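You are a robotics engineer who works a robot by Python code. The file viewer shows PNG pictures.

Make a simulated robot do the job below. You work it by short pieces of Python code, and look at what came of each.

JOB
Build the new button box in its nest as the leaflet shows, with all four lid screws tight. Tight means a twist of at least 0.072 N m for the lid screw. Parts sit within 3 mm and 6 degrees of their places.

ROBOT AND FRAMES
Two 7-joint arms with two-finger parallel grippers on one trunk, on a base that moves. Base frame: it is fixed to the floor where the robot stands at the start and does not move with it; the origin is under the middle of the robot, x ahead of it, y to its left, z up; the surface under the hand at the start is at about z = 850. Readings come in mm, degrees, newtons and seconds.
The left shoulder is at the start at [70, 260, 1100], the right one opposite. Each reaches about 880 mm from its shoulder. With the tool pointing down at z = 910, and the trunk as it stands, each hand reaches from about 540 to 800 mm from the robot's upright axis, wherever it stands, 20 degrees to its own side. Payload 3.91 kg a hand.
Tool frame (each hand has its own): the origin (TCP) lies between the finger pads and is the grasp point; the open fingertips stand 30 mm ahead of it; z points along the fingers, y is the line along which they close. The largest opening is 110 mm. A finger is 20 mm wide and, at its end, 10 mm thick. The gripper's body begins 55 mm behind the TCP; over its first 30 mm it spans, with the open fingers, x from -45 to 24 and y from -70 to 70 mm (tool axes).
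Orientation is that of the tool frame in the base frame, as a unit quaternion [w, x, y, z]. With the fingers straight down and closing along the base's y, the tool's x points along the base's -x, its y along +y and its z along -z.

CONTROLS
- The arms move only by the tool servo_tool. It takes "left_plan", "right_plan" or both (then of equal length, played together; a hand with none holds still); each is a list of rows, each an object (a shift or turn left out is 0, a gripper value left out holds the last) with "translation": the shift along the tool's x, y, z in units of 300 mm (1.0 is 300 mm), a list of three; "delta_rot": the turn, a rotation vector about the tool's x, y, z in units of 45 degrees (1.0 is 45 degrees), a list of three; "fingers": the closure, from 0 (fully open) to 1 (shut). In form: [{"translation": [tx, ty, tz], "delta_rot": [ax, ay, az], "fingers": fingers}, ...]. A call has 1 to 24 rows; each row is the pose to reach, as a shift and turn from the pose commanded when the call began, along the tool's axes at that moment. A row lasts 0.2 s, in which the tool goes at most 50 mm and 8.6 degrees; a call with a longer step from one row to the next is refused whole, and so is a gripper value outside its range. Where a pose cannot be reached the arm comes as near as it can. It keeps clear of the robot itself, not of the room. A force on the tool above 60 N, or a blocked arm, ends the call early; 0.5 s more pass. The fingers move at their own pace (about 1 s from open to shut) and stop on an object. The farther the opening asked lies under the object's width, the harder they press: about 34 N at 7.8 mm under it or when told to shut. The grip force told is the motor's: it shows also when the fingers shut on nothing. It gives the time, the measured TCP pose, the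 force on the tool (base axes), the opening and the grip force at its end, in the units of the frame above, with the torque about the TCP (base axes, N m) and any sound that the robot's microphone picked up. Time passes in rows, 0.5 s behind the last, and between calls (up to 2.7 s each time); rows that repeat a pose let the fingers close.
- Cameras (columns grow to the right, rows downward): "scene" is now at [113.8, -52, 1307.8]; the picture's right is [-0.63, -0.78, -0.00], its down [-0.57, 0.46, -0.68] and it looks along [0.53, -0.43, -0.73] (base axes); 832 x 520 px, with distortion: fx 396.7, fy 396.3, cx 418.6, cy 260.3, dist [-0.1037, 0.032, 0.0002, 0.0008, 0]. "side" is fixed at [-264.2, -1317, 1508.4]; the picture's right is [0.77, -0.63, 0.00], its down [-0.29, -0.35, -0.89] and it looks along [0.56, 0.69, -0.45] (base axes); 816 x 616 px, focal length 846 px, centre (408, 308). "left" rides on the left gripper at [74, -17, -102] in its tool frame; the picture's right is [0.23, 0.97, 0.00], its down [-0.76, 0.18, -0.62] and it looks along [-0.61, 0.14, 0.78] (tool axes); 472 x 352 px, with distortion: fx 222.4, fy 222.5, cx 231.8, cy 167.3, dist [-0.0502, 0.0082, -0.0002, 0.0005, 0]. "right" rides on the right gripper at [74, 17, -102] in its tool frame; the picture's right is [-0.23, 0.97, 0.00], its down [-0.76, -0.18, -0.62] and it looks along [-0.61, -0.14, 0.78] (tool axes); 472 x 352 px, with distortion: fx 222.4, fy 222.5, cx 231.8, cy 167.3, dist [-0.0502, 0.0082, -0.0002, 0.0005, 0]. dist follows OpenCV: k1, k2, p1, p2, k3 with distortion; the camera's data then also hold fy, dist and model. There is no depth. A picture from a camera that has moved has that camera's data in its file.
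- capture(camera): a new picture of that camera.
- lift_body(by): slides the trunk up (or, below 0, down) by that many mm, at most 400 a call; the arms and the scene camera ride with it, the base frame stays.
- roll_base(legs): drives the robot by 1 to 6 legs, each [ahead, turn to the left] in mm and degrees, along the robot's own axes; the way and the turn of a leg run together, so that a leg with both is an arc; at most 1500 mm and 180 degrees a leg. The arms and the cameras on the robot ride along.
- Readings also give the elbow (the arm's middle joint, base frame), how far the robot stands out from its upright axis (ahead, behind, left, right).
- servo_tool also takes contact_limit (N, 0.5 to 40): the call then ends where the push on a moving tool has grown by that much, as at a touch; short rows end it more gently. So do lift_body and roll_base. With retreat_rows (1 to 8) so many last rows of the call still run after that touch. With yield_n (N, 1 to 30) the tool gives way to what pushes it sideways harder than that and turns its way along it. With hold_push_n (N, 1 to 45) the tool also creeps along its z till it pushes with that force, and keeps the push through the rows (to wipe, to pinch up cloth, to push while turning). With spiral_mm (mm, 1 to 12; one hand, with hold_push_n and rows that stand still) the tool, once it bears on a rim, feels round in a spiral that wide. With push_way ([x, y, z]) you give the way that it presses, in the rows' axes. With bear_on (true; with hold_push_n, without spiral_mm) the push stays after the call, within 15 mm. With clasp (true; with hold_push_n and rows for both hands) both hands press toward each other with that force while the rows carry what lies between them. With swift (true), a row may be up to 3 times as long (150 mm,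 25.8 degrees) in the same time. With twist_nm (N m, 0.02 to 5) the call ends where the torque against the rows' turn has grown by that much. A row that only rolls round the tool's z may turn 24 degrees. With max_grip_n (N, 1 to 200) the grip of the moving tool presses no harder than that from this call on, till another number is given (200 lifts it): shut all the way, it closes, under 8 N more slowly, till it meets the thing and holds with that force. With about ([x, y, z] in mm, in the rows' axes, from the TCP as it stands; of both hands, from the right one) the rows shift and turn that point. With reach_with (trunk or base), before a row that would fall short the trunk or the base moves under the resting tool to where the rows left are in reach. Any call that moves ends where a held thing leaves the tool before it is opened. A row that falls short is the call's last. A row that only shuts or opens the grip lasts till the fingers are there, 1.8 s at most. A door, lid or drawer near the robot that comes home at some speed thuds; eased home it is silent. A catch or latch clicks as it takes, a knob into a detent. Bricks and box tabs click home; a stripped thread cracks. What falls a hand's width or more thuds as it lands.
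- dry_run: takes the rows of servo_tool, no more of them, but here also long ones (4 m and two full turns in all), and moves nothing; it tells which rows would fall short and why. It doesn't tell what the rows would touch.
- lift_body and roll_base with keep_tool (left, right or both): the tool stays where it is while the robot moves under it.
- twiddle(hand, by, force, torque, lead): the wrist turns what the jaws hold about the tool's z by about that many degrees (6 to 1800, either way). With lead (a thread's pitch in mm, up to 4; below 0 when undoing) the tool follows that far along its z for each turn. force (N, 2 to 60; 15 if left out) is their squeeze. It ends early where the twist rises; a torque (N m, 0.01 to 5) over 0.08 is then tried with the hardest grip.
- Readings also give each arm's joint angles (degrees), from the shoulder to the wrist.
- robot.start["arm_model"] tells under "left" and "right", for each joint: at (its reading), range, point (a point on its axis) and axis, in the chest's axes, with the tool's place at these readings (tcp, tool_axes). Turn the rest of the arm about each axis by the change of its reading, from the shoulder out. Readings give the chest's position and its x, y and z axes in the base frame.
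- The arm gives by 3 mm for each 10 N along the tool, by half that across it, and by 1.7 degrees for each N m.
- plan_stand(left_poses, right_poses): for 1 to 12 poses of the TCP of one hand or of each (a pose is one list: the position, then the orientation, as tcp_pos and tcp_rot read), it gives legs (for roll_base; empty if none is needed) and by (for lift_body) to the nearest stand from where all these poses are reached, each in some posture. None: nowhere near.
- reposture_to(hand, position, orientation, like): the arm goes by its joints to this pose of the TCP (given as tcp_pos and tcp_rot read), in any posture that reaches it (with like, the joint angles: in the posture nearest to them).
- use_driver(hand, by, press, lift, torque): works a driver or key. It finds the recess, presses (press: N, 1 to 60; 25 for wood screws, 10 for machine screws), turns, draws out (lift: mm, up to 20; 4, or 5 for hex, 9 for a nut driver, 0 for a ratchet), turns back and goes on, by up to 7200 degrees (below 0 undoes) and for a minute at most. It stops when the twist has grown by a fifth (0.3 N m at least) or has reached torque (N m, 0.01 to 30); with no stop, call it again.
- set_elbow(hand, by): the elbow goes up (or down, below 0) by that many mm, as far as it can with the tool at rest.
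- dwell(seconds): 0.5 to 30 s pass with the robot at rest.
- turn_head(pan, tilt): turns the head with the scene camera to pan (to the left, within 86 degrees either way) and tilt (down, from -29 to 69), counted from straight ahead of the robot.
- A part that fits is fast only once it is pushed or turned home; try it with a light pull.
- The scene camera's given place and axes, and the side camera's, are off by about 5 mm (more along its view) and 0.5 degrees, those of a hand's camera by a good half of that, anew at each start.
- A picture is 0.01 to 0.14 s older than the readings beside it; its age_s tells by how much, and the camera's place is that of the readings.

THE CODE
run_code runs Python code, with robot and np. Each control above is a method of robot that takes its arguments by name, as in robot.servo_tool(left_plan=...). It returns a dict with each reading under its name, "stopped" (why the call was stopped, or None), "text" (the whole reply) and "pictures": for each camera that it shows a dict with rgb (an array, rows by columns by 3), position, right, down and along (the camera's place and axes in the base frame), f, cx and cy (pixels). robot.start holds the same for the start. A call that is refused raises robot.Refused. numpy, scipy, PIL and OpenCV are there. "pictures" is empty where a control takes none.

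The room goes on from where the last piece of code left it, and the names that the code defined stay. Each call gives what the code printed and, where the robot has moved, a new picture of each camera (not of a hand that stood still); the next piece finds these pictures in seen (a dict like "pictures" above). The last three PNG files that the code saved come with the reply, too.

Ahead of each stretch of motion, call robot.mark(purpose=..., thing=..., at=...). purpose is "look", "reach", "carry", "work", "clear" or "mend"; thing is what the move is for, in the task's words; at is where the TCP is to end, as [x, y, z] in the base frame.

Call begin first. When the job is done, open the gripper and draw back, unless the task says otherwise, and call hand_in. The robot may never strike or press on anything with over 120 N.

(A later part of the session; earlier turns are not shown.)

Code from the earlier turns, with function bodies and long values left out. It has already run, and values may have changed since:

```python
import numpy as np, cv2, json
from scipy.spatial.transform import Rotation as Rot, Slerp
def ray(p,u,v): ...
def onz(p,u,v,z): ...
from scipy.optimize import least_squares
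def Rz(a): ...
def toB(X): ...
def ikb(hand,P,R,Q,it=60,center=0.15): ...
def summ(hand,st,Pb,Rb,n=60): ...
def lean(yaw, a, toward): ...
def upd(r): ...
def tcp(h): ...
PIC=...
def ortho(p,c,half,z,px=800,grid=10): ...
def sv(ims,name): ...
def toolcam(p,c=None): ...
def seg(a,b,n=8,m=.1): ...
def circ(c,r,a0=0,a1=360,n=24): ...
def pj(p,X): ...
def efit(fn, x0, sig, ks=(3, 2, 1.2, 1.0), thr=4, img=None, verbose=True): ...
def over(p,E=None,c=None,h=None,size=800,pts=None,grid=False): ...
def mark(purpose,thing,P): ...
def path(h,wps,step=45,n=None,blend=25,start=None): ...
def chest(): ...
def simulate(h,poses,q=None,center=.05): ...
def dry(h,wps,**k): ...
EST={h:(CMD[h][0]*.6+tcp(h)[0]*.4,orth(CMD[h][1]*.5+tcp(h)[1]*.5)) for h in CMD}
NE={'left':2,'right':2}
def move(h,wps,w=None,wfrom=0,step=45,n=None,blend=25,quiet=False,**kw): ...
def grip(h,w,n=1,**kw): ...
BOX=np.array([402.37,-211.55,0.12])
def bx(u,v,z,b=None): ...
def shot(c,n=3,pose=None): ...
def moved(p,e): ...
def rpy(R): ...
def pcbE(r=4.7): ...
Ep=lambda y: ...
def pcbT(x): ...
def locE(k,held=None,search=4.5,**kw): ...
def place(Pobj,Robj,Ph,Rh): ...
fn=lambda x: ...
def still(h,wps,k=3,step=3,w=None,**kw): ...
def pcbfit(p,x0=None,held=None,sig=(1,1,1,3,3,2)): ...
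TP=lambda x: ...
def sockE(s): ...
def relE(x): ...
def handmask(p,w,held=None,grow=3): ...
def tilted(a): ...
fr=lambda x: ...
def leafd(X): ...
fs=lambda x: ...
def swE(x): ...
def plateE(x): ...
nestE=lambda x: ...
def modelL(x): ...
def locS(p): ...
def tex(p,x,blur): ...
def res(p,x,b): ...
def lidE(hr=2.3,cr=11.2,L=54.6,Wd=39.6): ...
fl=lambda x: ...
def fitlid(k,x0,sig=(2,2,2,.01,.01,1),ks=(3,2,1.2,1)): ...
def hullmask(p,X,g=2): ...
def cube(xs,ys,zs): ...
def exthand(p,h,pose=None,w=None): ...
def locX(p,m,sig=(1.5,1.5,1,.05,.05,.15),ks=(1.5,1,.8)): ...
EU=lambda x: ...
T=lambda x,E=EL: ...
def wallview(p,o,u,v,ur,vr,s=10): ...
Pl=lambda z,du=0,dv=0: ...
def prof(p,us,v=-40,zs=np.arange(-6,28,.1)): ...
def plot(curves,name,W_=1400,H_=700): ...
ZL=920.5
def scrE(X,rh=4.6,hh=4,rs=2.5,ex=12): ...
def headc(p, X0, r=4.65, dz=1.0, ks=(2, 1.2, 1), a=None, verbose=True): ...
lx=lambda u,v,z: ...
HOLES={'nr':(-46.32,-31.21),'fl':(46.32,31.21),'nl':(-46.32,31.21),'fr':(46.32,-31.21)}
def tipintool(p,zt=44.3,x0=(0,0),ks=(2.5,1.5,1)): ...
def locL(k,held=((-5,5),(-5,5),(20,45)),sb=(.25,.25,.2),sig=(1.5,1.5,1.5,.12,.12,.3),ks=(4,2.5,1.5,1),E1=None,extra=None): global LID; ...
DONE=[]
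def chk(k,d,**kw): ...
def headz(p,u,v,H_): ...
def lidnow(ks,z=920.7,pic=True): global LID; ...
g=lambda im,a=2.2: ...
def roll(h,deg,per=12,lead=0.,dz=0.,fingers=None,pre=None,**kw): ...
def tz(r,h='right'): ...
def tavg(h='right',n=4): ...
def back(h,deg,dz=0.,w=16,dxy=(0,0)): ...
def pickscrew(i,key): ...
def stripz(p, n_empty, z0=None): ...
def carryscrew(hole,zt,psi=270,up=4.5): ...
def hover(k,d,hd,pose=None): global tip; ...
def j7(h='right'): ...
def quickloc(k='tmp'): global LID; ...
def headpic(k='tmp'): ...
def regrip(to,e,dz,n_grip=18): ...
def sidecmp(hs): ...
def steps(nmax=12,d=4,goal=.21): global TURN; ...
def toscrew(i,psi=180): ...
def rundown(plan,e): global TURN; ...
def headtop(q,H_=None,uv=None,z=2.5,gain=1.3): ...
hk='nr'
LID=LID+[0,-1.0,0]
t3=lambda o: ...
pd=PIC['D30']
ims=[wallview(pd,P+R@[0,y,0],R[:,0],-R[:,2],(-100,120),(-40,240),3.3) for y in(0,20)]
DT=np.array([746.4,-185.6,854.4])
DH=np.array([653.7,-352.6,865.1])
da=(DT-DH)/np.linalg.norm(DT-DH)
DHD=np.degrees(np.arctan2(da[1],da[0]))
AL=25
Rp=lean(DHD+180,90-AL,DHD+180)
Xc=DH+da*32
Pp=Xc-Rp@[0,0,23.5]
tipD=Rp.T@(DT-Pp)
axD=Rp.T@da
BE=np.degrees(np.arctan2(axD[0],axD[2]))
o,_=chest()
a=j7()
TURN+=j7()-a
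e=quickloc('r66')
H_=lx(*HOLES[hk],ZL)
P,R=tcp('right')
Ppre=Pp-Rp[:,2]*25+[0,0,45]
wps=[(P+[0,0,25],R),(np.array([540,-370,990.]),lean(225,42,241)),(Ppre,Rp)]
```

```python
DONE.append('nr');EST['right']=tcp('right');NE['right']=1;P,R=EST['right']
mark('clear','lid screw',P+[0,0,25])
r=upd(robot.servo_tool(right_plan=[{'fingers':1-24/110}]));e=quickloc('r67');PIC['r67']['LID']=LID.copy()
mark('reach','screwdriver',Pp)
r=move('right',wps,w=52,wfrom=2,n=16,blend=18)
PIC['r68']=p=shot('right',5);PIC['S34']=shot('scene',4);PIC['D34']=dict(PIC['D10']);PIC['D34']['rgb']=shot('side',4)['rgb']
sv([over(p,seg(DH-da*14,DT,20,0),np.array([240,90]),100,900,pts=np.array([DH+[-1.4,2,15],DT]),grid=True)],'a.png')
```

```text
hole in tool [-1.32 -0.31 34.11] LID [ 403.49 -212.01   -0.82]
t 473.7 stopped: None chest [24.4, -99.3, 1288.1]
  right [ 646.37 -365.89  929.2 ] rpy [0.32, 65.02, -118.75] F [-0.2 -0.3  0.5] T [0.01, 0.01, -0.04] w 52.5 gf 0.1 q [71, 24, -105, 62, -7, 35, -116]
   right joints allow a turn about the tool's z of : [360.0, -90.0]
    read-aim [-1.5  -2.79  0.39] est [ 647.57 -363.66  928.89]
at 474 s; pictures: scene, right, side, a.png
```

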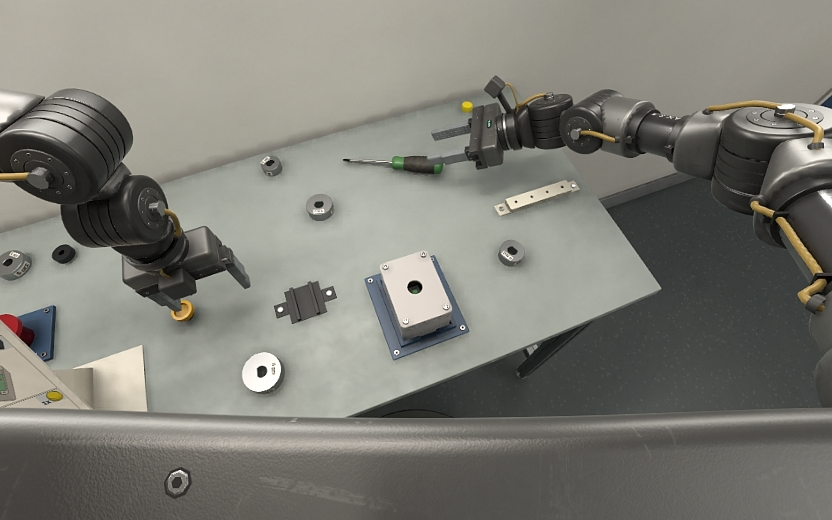

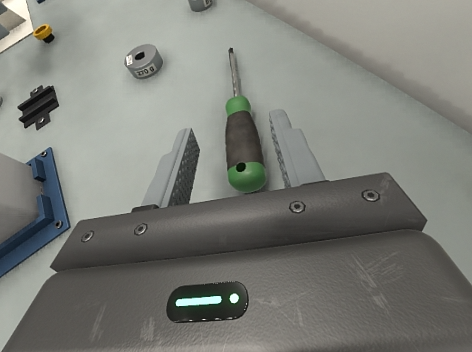

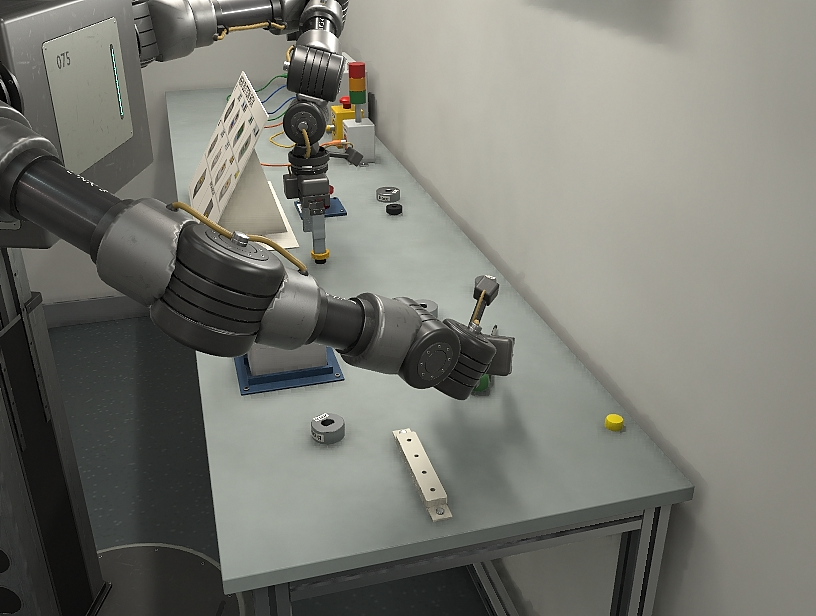

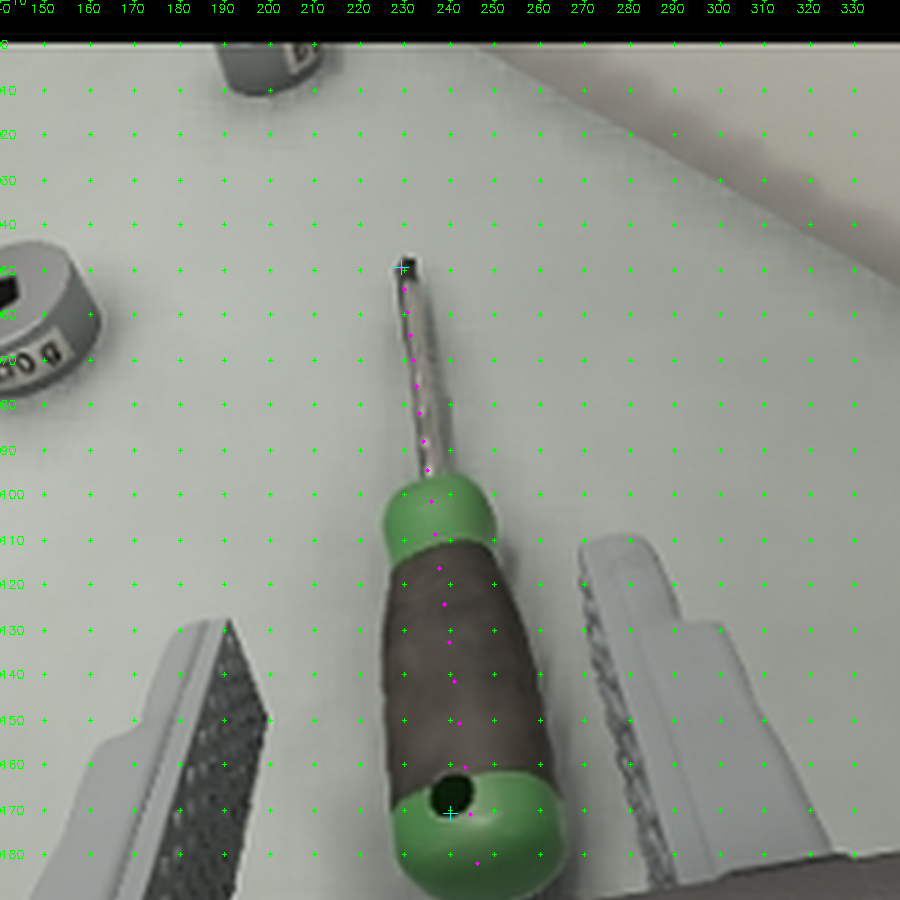

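```python
HT=np.array([652.25,-350.6,880.0]);e0=np.r_[tcp('right')[0]-p['tcp'][0],0,0,0]
def locD(p,obs,e0):
    s=least_squares(lambda x:np.r_[((pj(moved(p,x),np.array([o[0] for o in obs]))-np.array([o[1] for o in obs]))/.8).ravel(),(x-e0)/np.array([1.5,1.5,1.2,.2,.2,.3])],e0);q=moved(p,s.x);print(s.x,q['tcp'][0],s.fun[:2*len(obs)].round(1));return q
q=locD(p,[(DT,(231.0,47.5)),(HT,(240.3,166.5))],e0);EST['right']=q['tcp'];NE['right']=3
r=move('right',[(Pp-Rp[:,2]*6+[0,0,14],Rp),(Pp+[0,0,.5],Rp)],step=14,blend=8)
PIC['r69']=p=shot('right',5,tcp('right'));PIC['S35']=shot('scene',4)
sv([over(p,seg(DH-da*14,DT,20,0),np.array([232,100]),105,900,pts=np.array([HT,DT]),grid=True),over(PIC['S35'],None,np.array([425,160]),60,900)],'a.png')
```

```text
[-2.47 -2.77  0.07  0.02  0.02  0.26] [ 645.11 -366.43  928.96] [-0.9  0.   0.4  0.4]
t 475.4 stopped: None chest [24.2, -99.3, 1288.1]
  right [ 659.99 -342.45  873.7 ] rpy [0.18, 65.01, -119.44] F [-0.51 -0.33  0.2 ] T [0.03, 0.0, 0.03] w 52.5 gf 0.0 q [66, 16, -106, 50, -4, 38, -118]
   right joints allow a turn about the tool's z of : [350.0, -90.0]
    read-aim [ 1.12  0.83 -0.04] est [ 659.15 -343.08  873.73]
at 475 s; pictures: scene, right, side, a.png
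```

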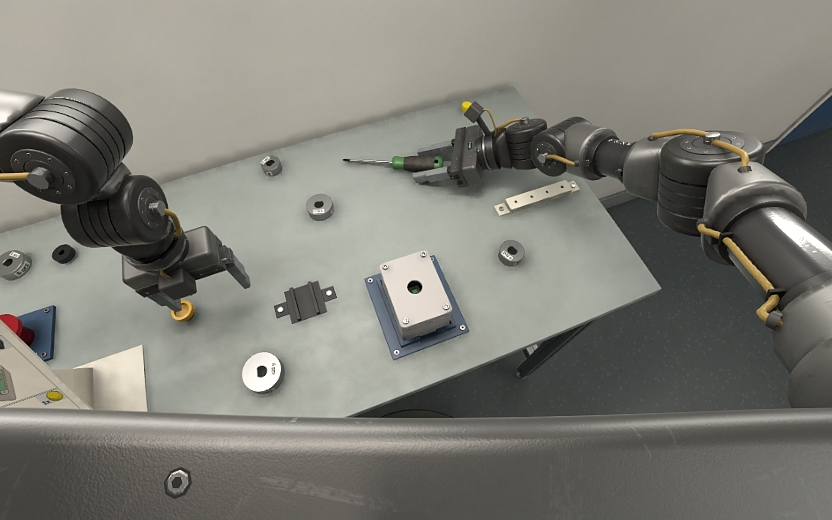

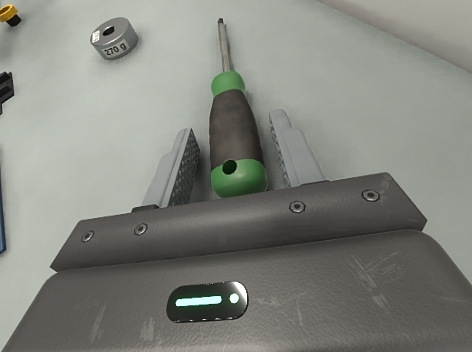

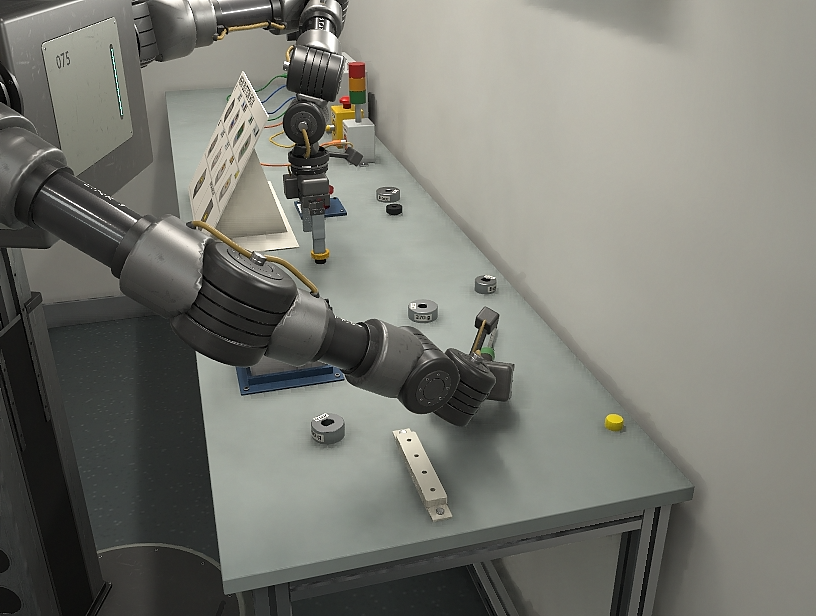

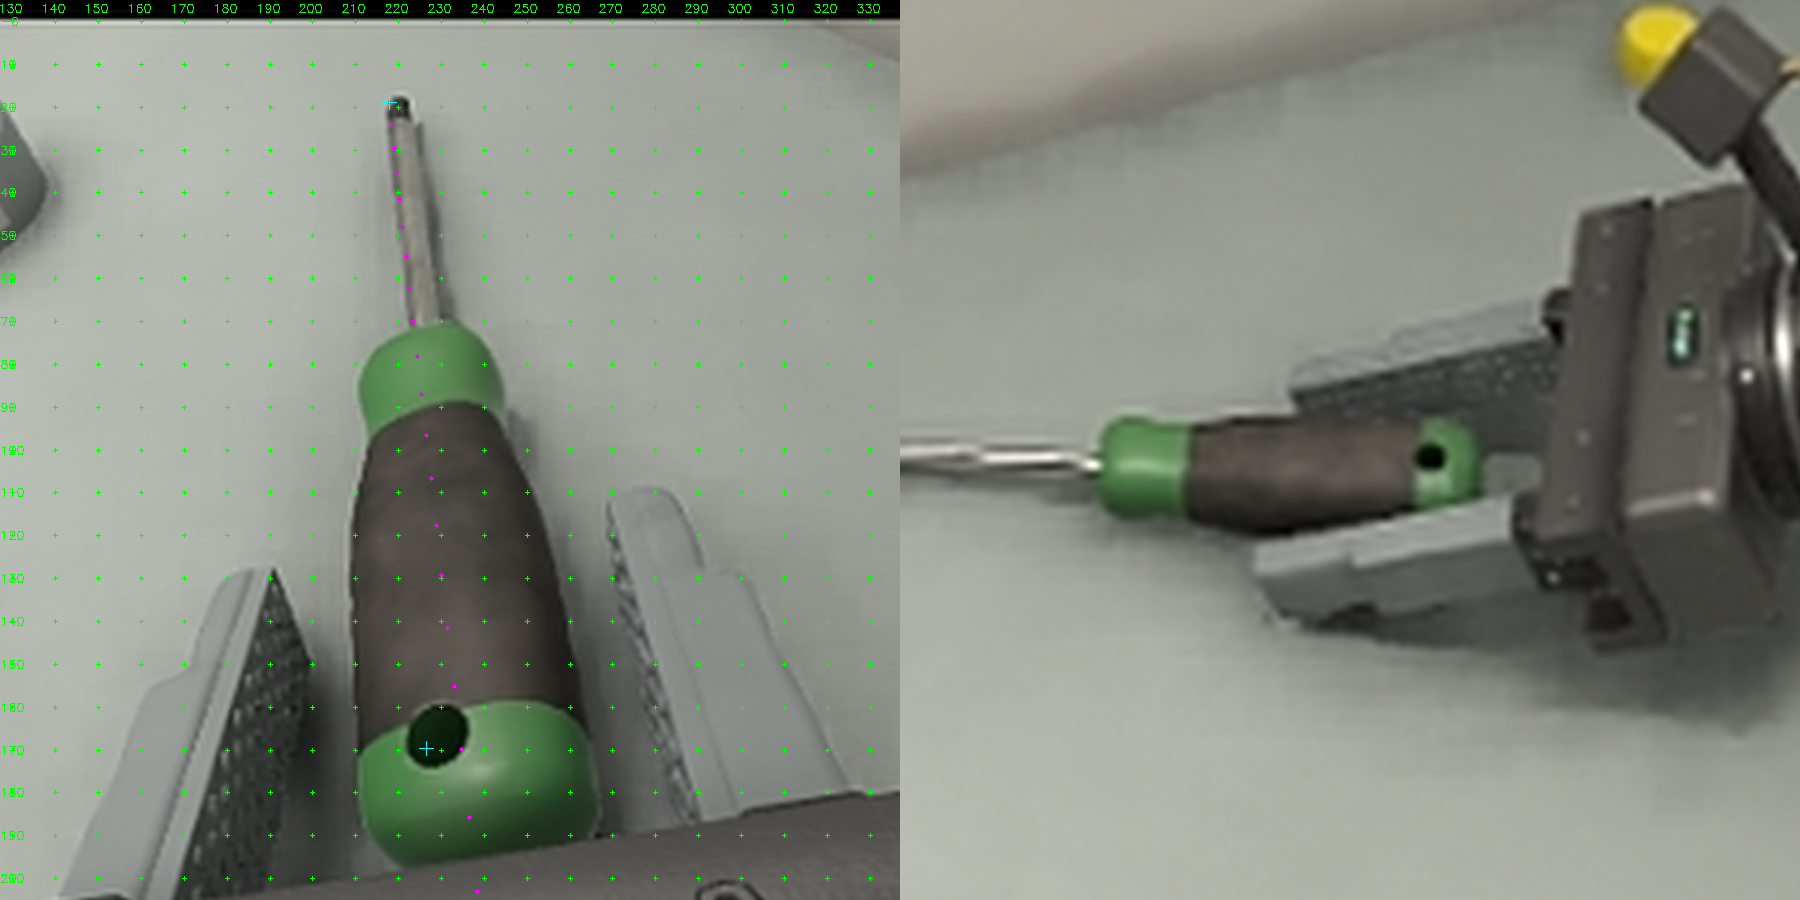

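```python
r=grip('right',0,max_grip_n=200);PICK=(tcp('right')[0].copy(),EST['right'][0].copy(),Rp.copy())
PIC['r70']=shot('right',8,tcp('right'))
def crossview(k,h,uv,gain=1.3):
    q=PIC[k];X=onz(q,*uv,ZL+3.9);return g(ortho(q,X[:2],6.5,ZL+3.0,320,0),gain)
def cv_(k,h,L,gain=1.3):
    q=PIC[k];return g(ortho(q,bx(*HOLES[h],ZL,L)[:2],6.5,ZL+3.0,320,0),gain)
L64=np.array([402.54,-212.15,-.7]);L67=PIC['r67']['LID']
rw1=[cv_('r64','fr',L64),cv_('r64','nl',L64,1),cv_('r67','nl',L67,1),cv_('r67','nr',L67),cv_('r66','nr',L67)]
rw2=[over(PIC[k],None,np.array(c),8,320) for k,c in(('r70',(220,21)),('r69',(220.5,21)),('r68',(231,50)),('r39',(62,211)),('r43',(54,205.5)))]
sv([np.vstack([np.hstack(rw1),np.hstack(rw2)])],'a.png')
def usepose(h,ph,up): 
    R=lean(ph+180,BE,ph);return lx(*HOLES[h],ZL+3.9+up)-R@tipD,R
P,R=EST['right'];Pu,Ru=usepose('fr',345,10)
sl=Slerp([0,1],Rot.from_matrix([R,Ru]));print(np.degrees(Rot.from_matrix(Ru@R.T).magnitude()))
tp0=P+R@tipD;tp1=Pu+Ru@tipD
wps=[(P+[0,0,45],R)]
for s,z in((.25,915),(.5,945),(.75,965),(1,960)):
    Rs=sl([s])[0].as_matrix();xy=P[:2]*(1-s)+Pu[:2]*s;wps.append((np.r_[xy,z-(Rs@tipD)[2]],Rs))
wps.append((Pu,Ru));dry('right',wps)
for Pq,Rq_ in path('right',wps,start=EST['right']): print(Pq.round(),(Pq+Rq_@tipD).round())
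```

```text
t 476.4 stopped: None chest [24.3, -99.3, 1288.1]
  right [ 659.91 -342.27  873.4 ] rpy [0.26, 65.0, -119.52] F [0.81 0.13 0.2 ] T [0.04, -0.05, 0.0] w 33.1 gf 34.2 q [65, 16, -106, 50, -4, 38, -118]
   left_mean force : [-0.02, 0.08, 0.21]
   right_mean force : [0.58, 0.12, 0.19]
   right joints allow a turn about the tool's z of : [350.0, -90.0]
110.05412996094462
right sim(ok,margin,leaf,j7) [(True, 41, 712, -118), (True, 48, 665, -103), (True, 36, 615, -73), (True, 18, 580, -43), (True, 13, 554, -22), (True, 13, 524, -7)] (True, 17, 511, -2) allok True minleaf 511 [ 115.   -2. -112.   92.  -67.   45.   -2.]
18 every row is in reach
[ 659. -343.  895.] [ 747. -186.  876.]
[ 655. -341.  924.] [ 745. -186.  901.]
[ 642. -335.  945.] [ 740. -187.  905.]
[ 628. -328.  965.] [ 732. -190.  909.]
[ 615. -322.  984.] [ 721. -193.  913.]
[ 601. -315. 1006.] [ 708. -197.  919.]
[ 588. -308. 1028.] [ 693. -202.  926.]
[ 574. -302. 1051.] [ 676. -208.  934.]
[ 561. -295. 1073.] [ 657. -213.  943.]
[ 547. -289. 1090.] [ 635. -219.  948.]
[ 534. -282. 1105.] [ 611. -224.  952.]
[ 520. -276. 1121.] [ 586. -229.  958.]
[ 507. -269. 1133.] [ 558. -234.  963.]
[ 493. -263. 1137.] [ 530. -238.  961.]
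[ 480. -256. 1138.] [ 500. -241.  959.]
[ 466. -250. 1140.] [ 470. -243.  959.]
[ 458. -245. 1132.] [ 449. -243.  951.]
[ 458. -245. 1116.] [ 449. -243.  934.]
at 476 s; pictures: scene, right, side, a.png
```

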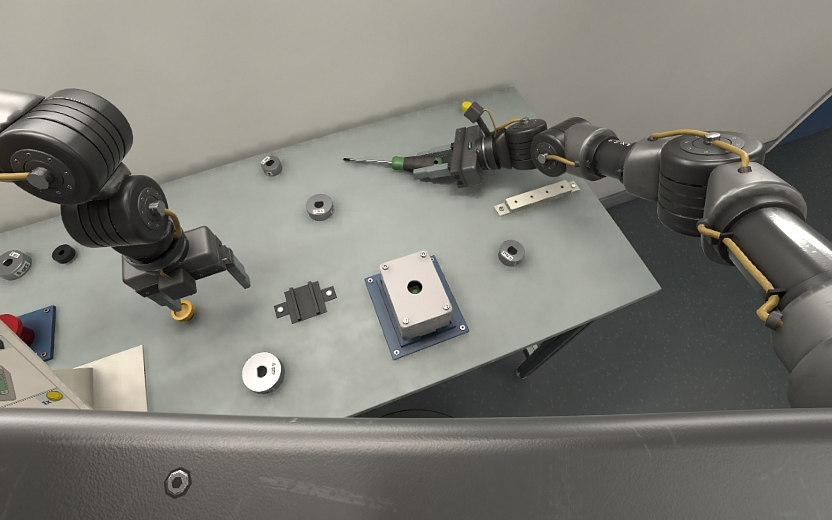

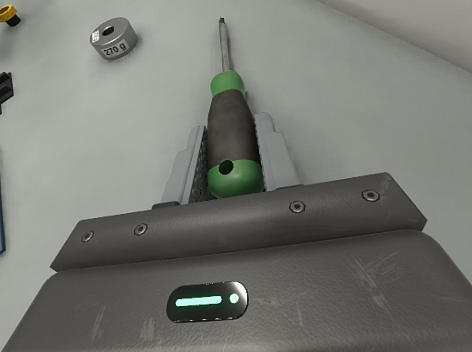

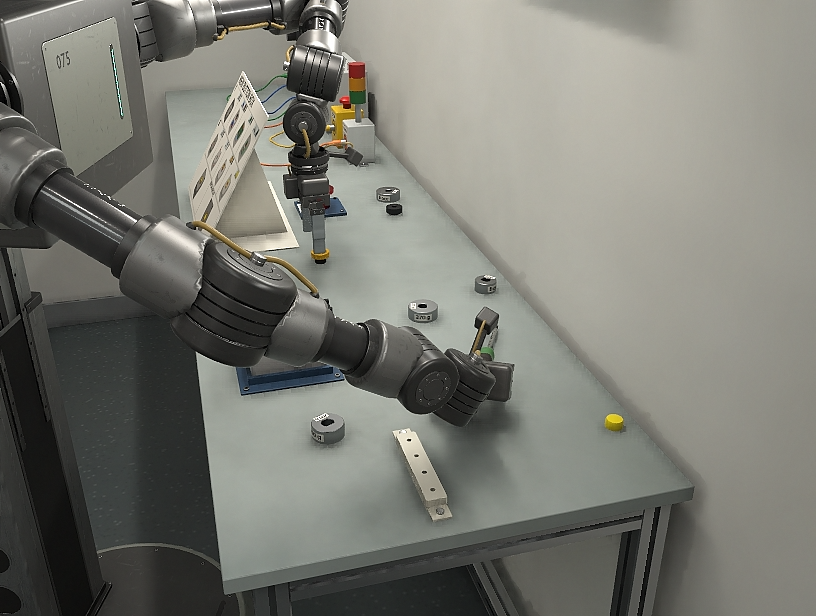

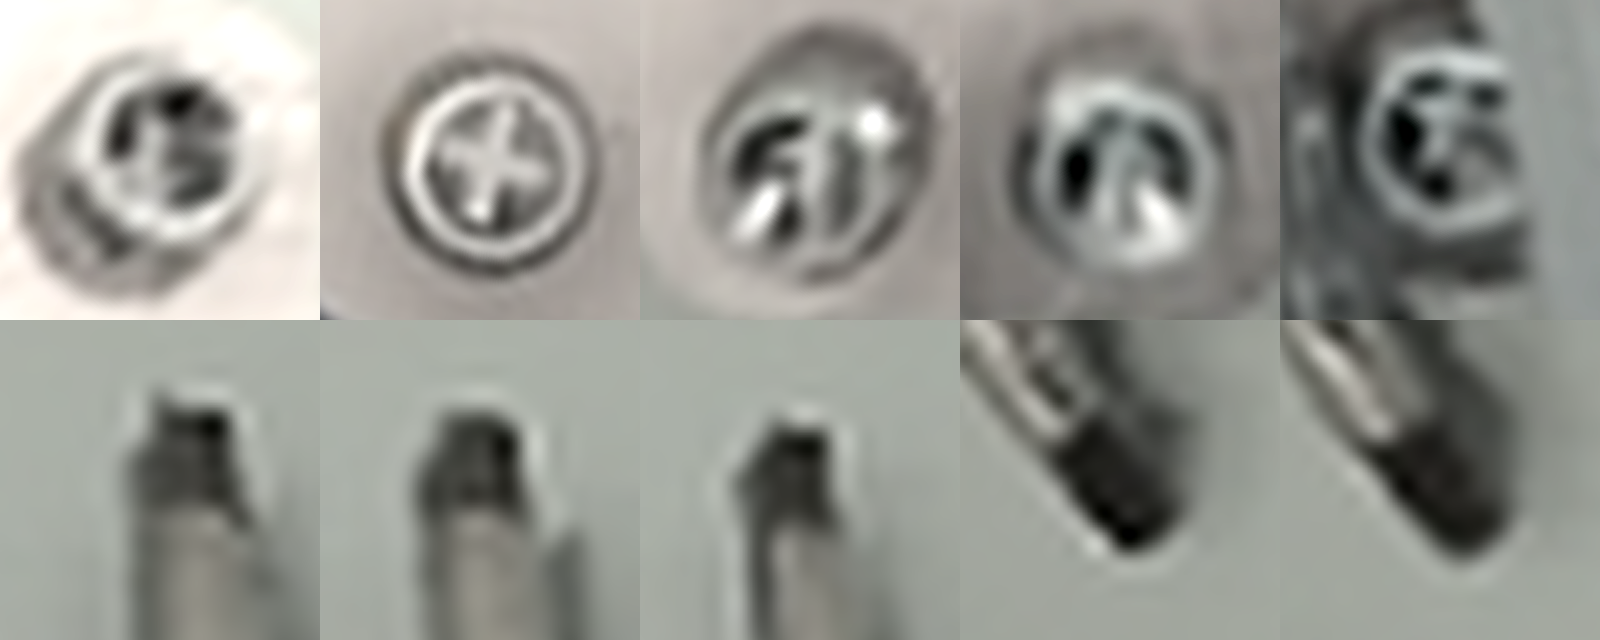

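```python
tc=toolcam(PIC['r70']);o_,d_=ray(tc,221.8,17.6);tipD=o_+d_*(172.5-o_[2])/d_[2];print(tipD)
o_,d_=ray(tc,226,166.5);XcD=np.array([0.3,0,24.3]);axD=(tipD-XcD)/np.linalg.norm(tipD-XcD);print(axD)
def Ruse(ph):
    R=lean(ph+180,np.degrees(np.arctan2(axD[0],axD[2])),ph);v=R@axD;return Rot.from_rotvec(np.cross(v,[0,0,-1.])).as_matrix()@R
def usepose(h,ph,up,d=(0,0)):
    R=Ruse(ph);return lx(*HOLES[h],ZL+3.9+up)+[d[0],d[1],0]-R@tipD,R
hk='fr';xL=lidnow(('Stmp','Dtmp'),pic=False) if False else None
LID=np.array([403.5,-212.0,-.85])
P,R=EST['right'];Pu,Ru=usepose('fr',350,10);sl=Slerp([0,1],Rot.from_matrix([R,Ru]))
wps=[(P+[0,0,45],R)]
for s,z in((.25,915),(.5,945),(.75,965),(1,960)):
    Rs=sl([s])[0].as_matrix();xy=P[:2]*(1-s)+Pu[:2]*s;wps.append((np.r_[xy,z-(Rs@tipD)[2]],Rs))
wps.append((Pu,Ru));WPS_OUT=wps
mark('carry','screwdriver',Pu-[0,0,12])
r=move('right',wps,n=21)
def three(i):
    PIC[f'r{i}']=shot('right',6,tcp('right'));PIC[f'D{i}']=dict(PIC['D10']);PIC[f'D{i}']['rgb']=shot('side',6)['rgb']
    p=shot('scene',6);mb=hullmask(p,cube((-56,56),(-41,41),(854,ZL))+[BOX[0],BOX[1],0]);P,R=tcp('right')
    md=hullmask(p,cube((-20,20),(-20,20),(95,215))+P+R@tipD)|hullmask(p,cube((-4,4),(-4,4),(0,100))+P+R@tipD)
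    PIC[f'S{i}']=locX(p,exthand(p,'right')|mb|md)
    X=P+R@tipD;H_=lx(*HOLES[hk],ZL+3.9)
    sv([over(PIC[k+str(i)],None,pj(PIC[k+str(i)],((X+H_)/2+[0,0,6])[None])[0],16,530,pts=np.array([X,H_]),grid=True) for k in 'rSD'],'a.png')
three(71)
```

```text
[ 58.2    1.93 172.5 ]
[0.36 0.01 0.93]
t 481.1 stopped: None chest [24.4, -99.0, 1285.6]
  right [ 459.96 -242.8  1114.7 ] rpy [-0.63, -21.39, 169.67] F [ 0.51  0.33 -1.4 ] T [0.01, 0.01, 0.0] w 32.6 gf 34.0 q [116, -3, -112, 92, -68, 46, -7]
   right joints allow a turn about the tool's z of : [180.0, -190.0]
    read-aim [ 2.22  2.85 -1.56] est [ 458.18 -245.08 1115.95]
fit [0.63, -0.92, 0.95, 0.01, 0.0, -0.05] sd [0.57, 0.59, 0.83, 0.05, 0.05, 0.1] n [(56, 61)] med px 0.16
at 481 s; pictures: scene, right, side, a.png
```

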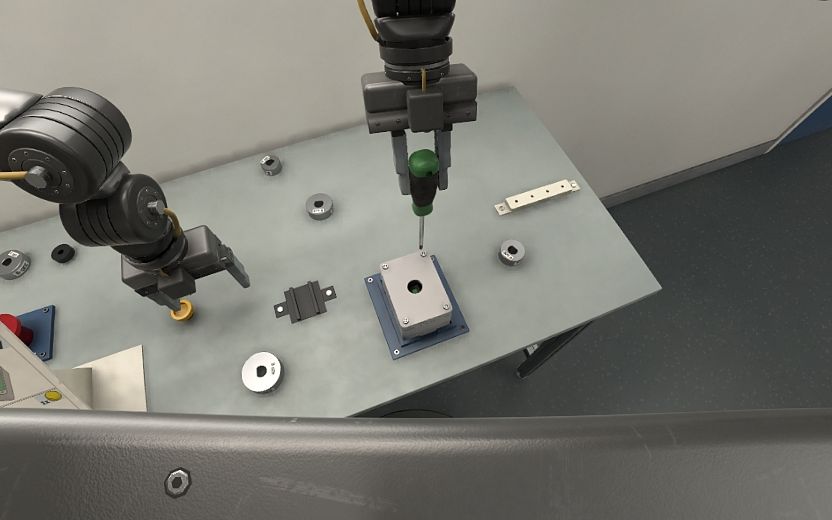

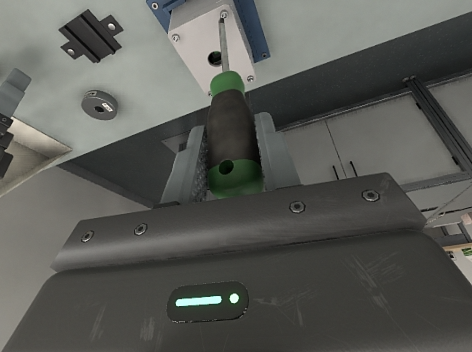

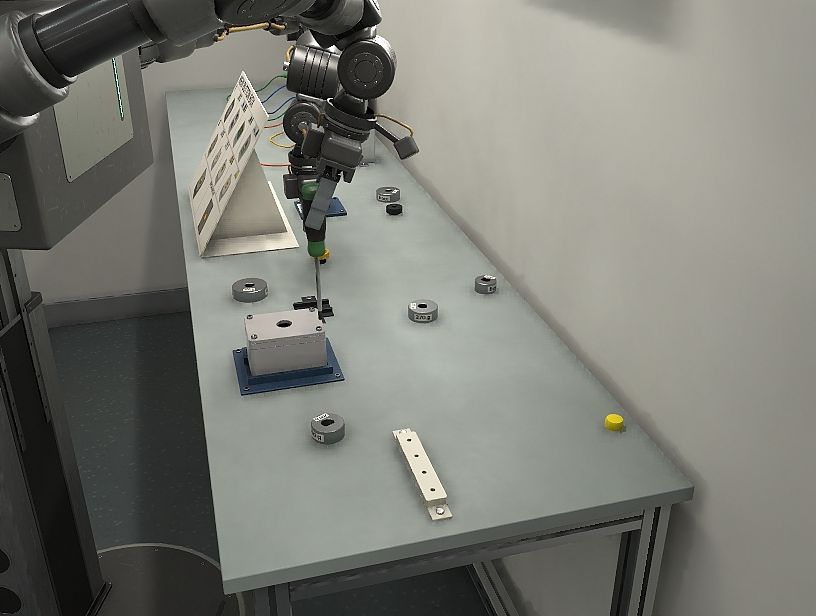

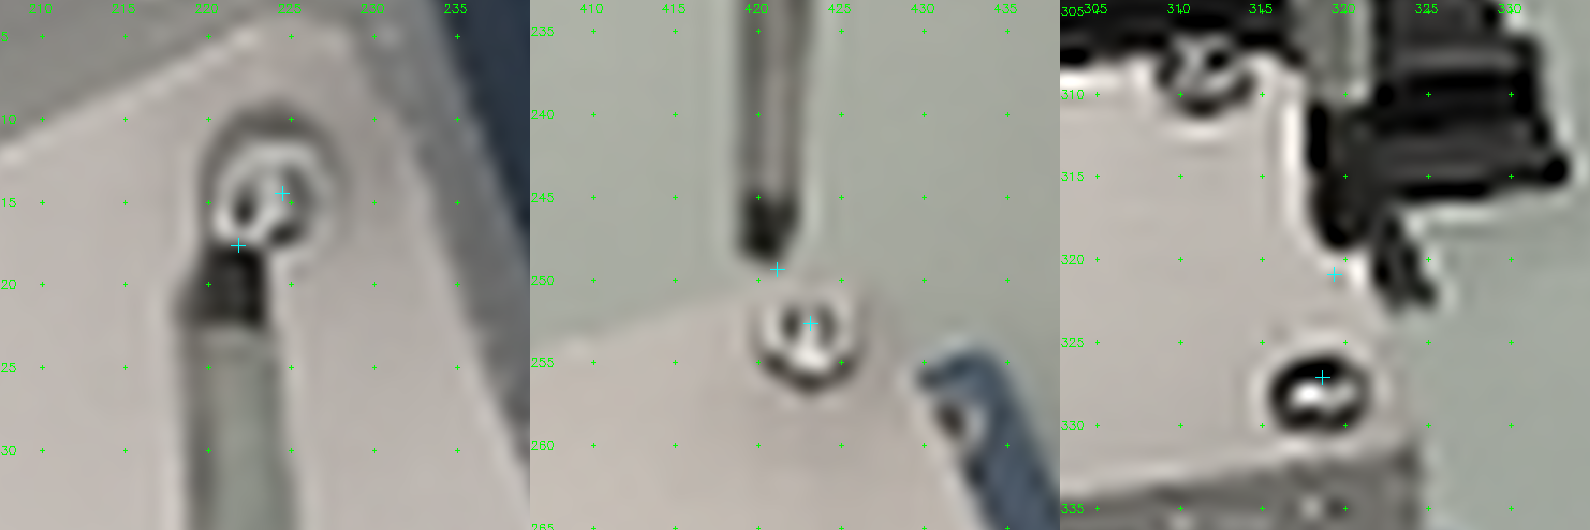

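```python
def reloff(i,obs):
    H_=lx(*HOLES[hk],ZL+3.9)
    f=lambda d:np.concatenate([(pj(PIC[k+str(i)],(H_+d)[None])[0]-pj(PIC[k+str(i)],H_[None])[0])-(np.array(t)-np.array(h)) for k,(t,h) in obs.items()])
    s=least_squares(f,np.zeros(3));print('tip-head',s.x,'res',s.fun.round(2));return s.x
d=reloff(71,{'r':((221.8,18.3),(223.4,14.9)),'S':((420.3,248.4),(423.1,252.7)),'D':((319.8,319.0),(318.4,327.1))})
def cylE(p,X,a,r,s0,s1,n=14):
    v=X+a*(s0+s1)/2-p['position'];u=np.cross(a,v);u/=np.linalg.norm(u)
    return np.vstack([seg(X+a*s0+u*r*sg,X+a*s1+u*r*sg,n) for sg in(1,-1)])
def shaft(i,X0,pic=False):
    A=lambda x:np.array([x[2]/100,x[3]/100,1.])/np.linalg.norm([x[2]/100,x[3]/100,1.])
    fn=lambda x:[(PIC[k+str(i)],cylE(PIC[k+str(i)],np.r_[x[:2],X0[2]],A(x),x[4],s0,s1,18)) for k,s0,s1 in(('S',8,72),('D',8,90))]
    x=efit(fn,[X0[0],X0[1],0,0,3.0],[2,2,3,3,.2],ks=(1.5,1.2,.8))
    if pic: sv([over(p,E,size=600) for p,E in fn(x)],'b.png')
    return np.r_[x[:2],X0[2]],A(x)
H_=lx(*HOLES[hk],ZL+3.9);X,a_=shaft(71,H_+d,True);print(X-H_,np.degrees(a_[:2]));P,R=tcp('right');print('model axis',np.degrees(-(R@axD)[:2]),'tip in tool',R.T@(X-P))
```

```text
tip-head [ 2.78  2.1  11.31] res [-0.76  0.14  0.97 -0.33 -0.15  0.25]
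fit [452.63, -240.52, -0.48, -0.67, 3.1] sd [0.24, 0.24, 0.47, 0.55, 0.06] n [(36, 36), (35, 36)] med px 0.16
[ 3.28  3.37 11.31] [-0.28 -0.39]
model axis [0.07 0.1 ] tip in tool [ 58.18   0.94 169.44]
at 481 s; pictures: b.png
```

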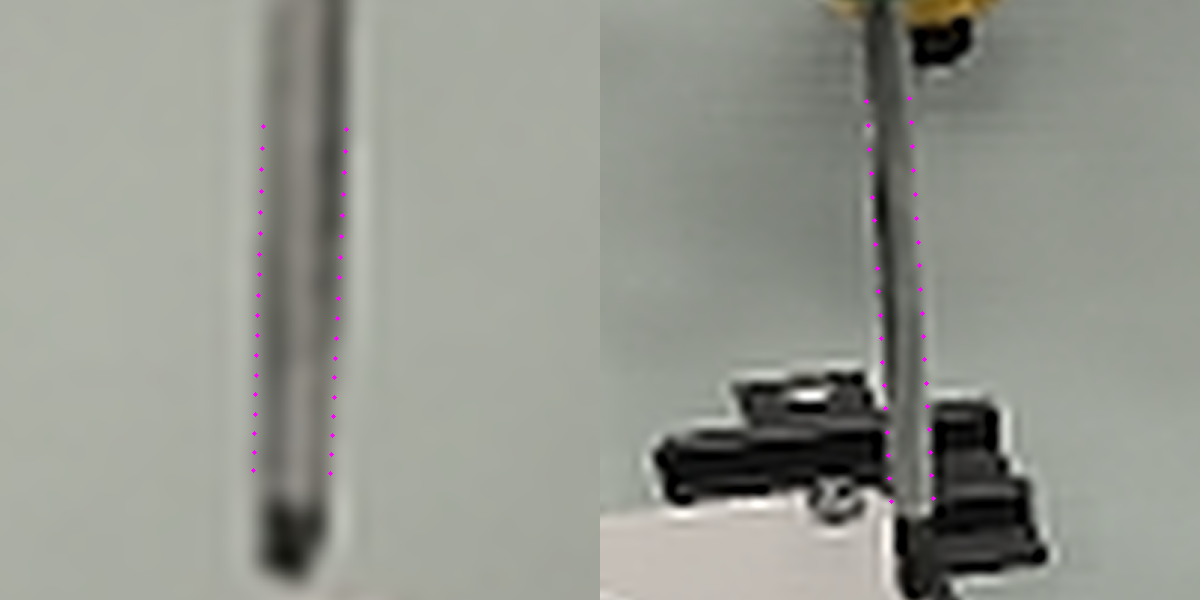

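```python
P,R=tcp('right');tipD=np.array([58.1,1.6,169.5]);EST['right']=(H_+[2.9,2.3,11.3]-R@tipD,R);NE['right']=5
Pu,Ru=usepose('fr',350,1.5,(.3,.3))
r=move('right',[(Pu,Ru)],n=3)
three(72)
```

```text
t 482.0 stopped: None chest [24.4, -99.1, 1285.5]
  right [ 456.24 -245.28 1106.  ] rpy [-0.56, -21.2, 170.28] F [-0.14 -0.17 -1.4 ] T [-0.01, -0.02, 0.02] w 32.6 gf 34.1 q [114, -2, -112, 93, -68, 44, -7]
   right joints allow a turn about the tool's z of : [180.0, -190.0]
    read-aim [-0.77  0.19  1.07] est [ 456.85 -245.43 1105.14]
fit [0.68, -0.8, 1.01, 0.01, -0.0, -0.04] sd [0.57, 0.6, 0.86, 0.05, 0.05, 0.1] n [(59, 61)] med px 0.2
at 482 s; pictures: scene, right, side, a.png
```

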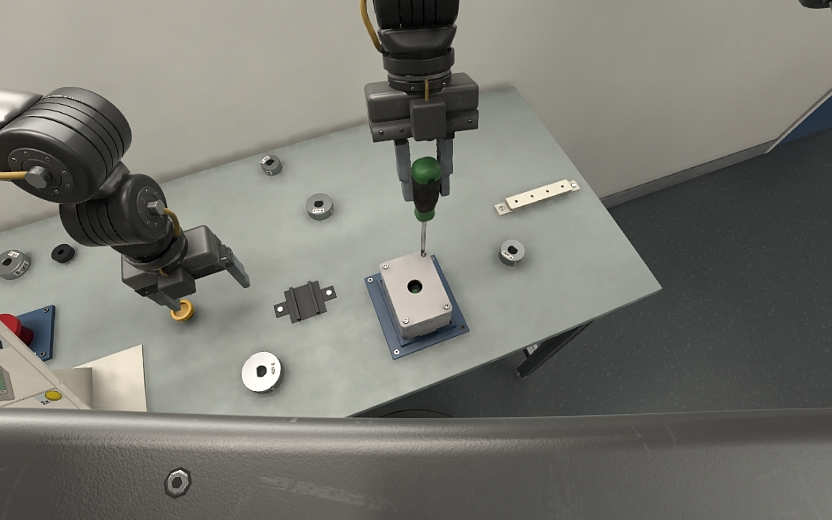

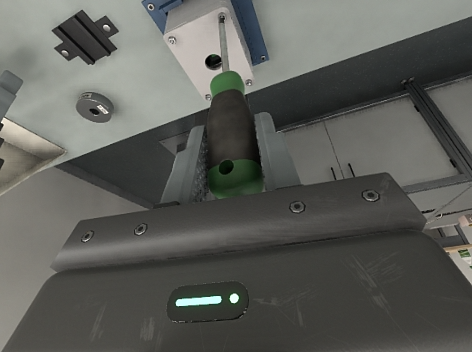

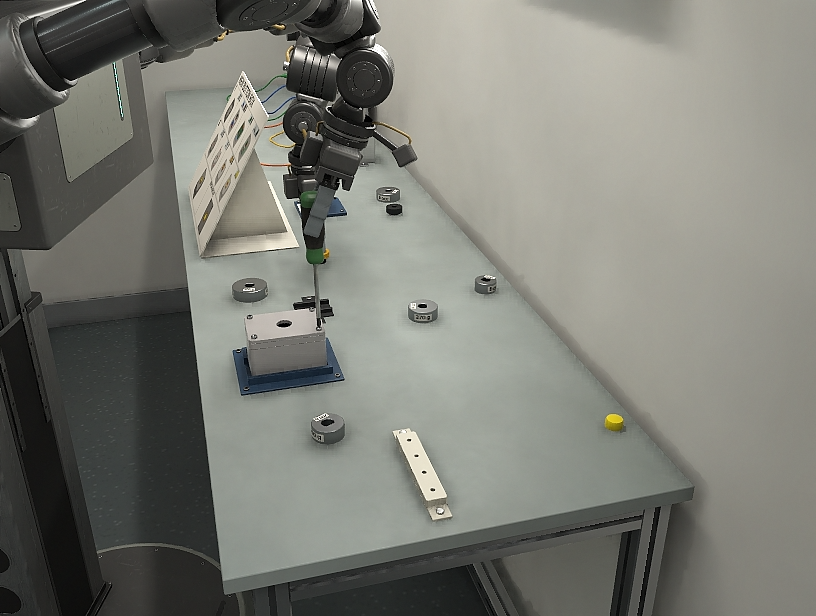

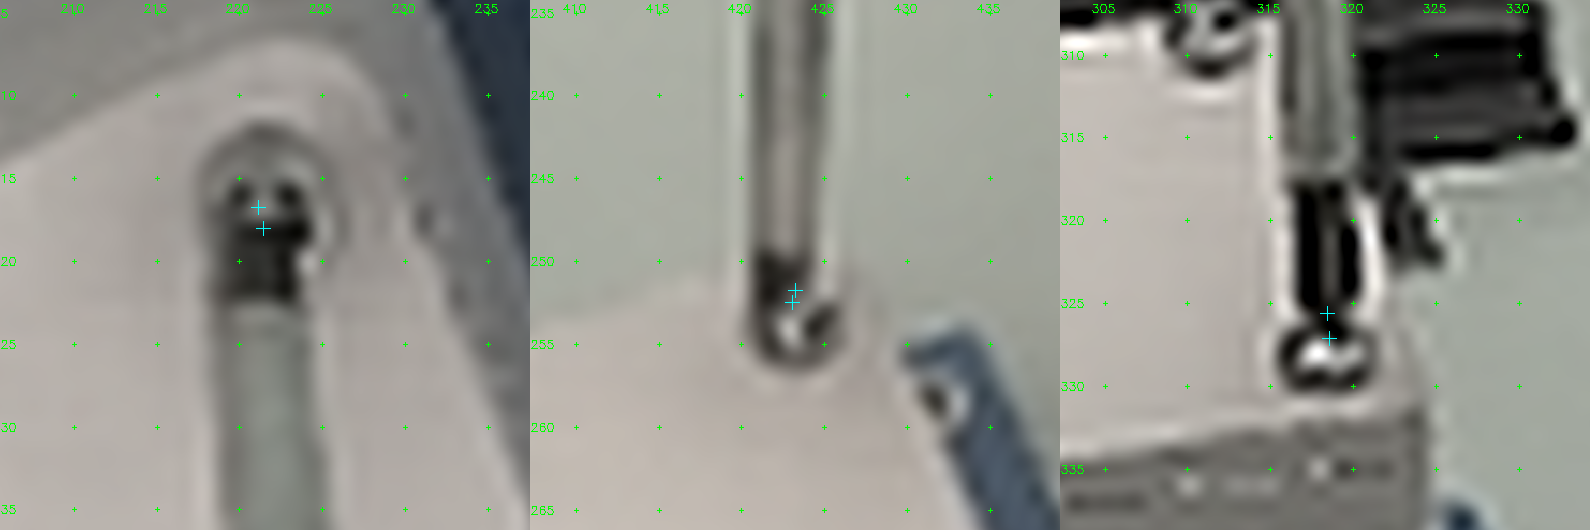

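```python
def tax(r):
    P,R=tcp('right');F=toB(r.get('right_mean force',r['right_contact_force']));T_=toB(r['right_torque']);a=-(R@axD);arm=-(R@tipD)/1000;arm-=a*(arm@a)
    return float((T_+np.cross(arm,F+[0,0,1.1]))@a)
def dstate(r,tag=''):
    P,R=tcp('right');print(tag,'phi',round(rpy(R)[2]+180,1),'tip-head',(P+R@tipD-lx(*HOLES[hk],ZL+3.9)).round(1),'F',toB(r['right_contact_force']).round(1),'T',r['right_torque'],'twist',round(tax(r),3),r.get('heard',''),r['stopped'] or '');return tax(r)
def dturn(deg,per=3,push=8,**kw):
    n=int(np.ceil(abs(deg)/per));rw=[{'delta_rot':(axD*deg*(i+1)/n/45).tolist()} for i in range(n)]
    if push: kw.update(hold_push_n=push,push_way=axD.tolist())
    r=upd(robot.servo_tool(right_plan=rw,about=tipD.tolist(),**kw));EST['right']=tcp('right');NE['right']=1;return dstate(r),r
P,R=EST['right'];mark('work','lid screw',P-[0,0,4])
r=move('right',[(P+[0,-.6,-5.5],R)],n=3,quiet=True);dstate(r)
for i in range(5):
    t_,r=dturn(4,2,push=None)
    if t_>.09 or 'heard' in r or r['stopped']: break
three(73)
```

```text
phi 350.1 tip-head [-0.6 -0.8  0.1] F [ 0.7 -0.7  9.7] T [-0.2, 0.16, 0.01] twist 0.006  
 phi 346.5 tip-head [-0.5 -1.4  1.9] F [-1.1 -0.5  9.6] T [0.07, 0.19, -0.05] twist -0.056  
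 phi 342.7 tip-head [-0.5 -1.3  1.1] F [-0.1 -0.1  8. ] T [-0.02, 0.11, -0.02] twist -0.021  
 phi 338.6 tip-head [-0.9 -1.6 -0.2] F [0.6 0.4 8.5] T [0.05, 0.14, 0.05] twist 0.055  
 phi 334.6 tip-head [-0.9 -1.6 -0.1] F [0.1 0.5 7.6] T [-0.03, 0.08, 0.03] twist 0.034  
 phi 330.8 tip-head [-1.1 -0.5 -0. ] F [-1.2 -0.2  7.7] T [-0.03, 0.07, 0.02] twist 0.014  
fit [0.66, -0.67, 1.22, 0.02, 0.0, 0.0] sd [0.56, 0.6, 0.81, 0.05, 0.05, 0.08] n [(60, 61)] med px 0.14
at 487 s; pictures: scene, right, side, a.png
```

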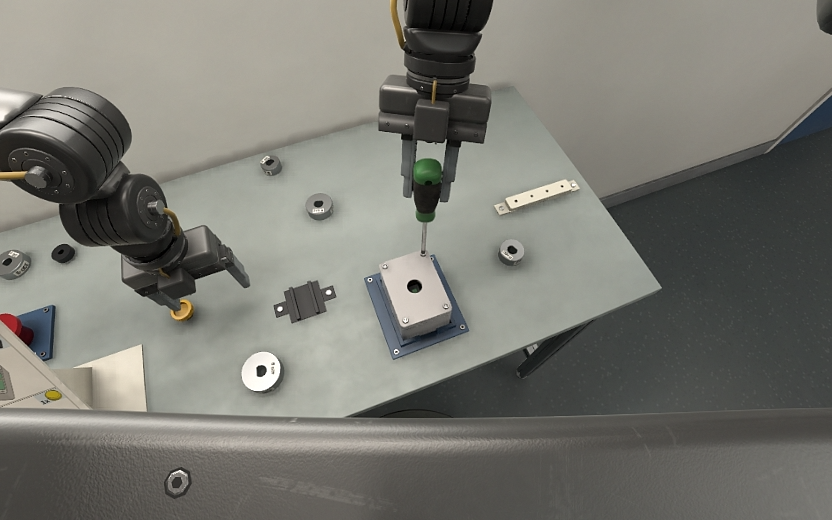

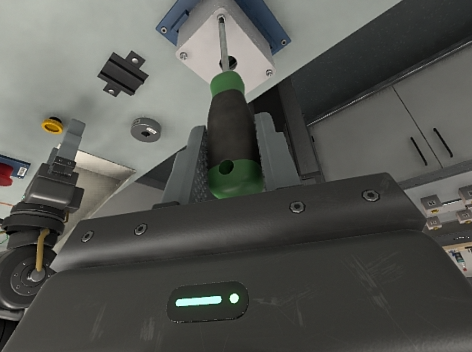

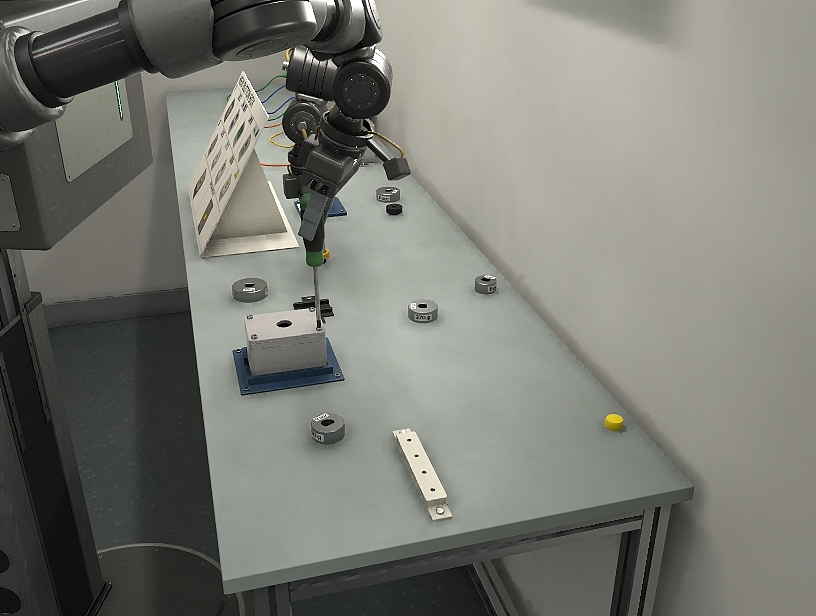

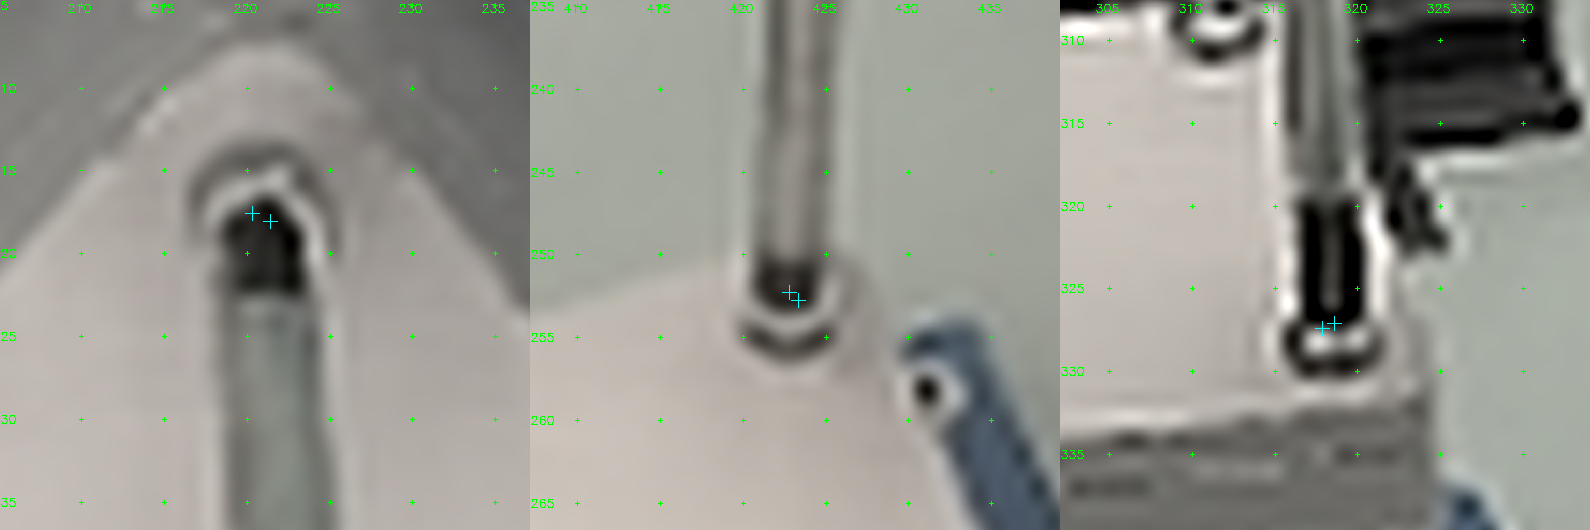

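```python
for i in range(11):
    t_,r=dturn(6,3,push=None)
    if t_>.085 or 'heard' in r or r['stopped'] or r['right_contact_force'][2]<3.5: break
three(74)
```

```text
phi 324.9 tip-head [-1.9  0.3 -0.6] F [-0.9 -0.6  7.1] T [0.06, 0.16, 0.2] twist 0.191  
fit [0.71, -0.79, 0.85, 0.01, 0.0, -0.0] sd [0.57, 0.59, 0.8, 0.05, 0.05, 0.09] n [(56, 61)] med px 0.17
at 487 s; pictures: scene, right, side, a.png
```

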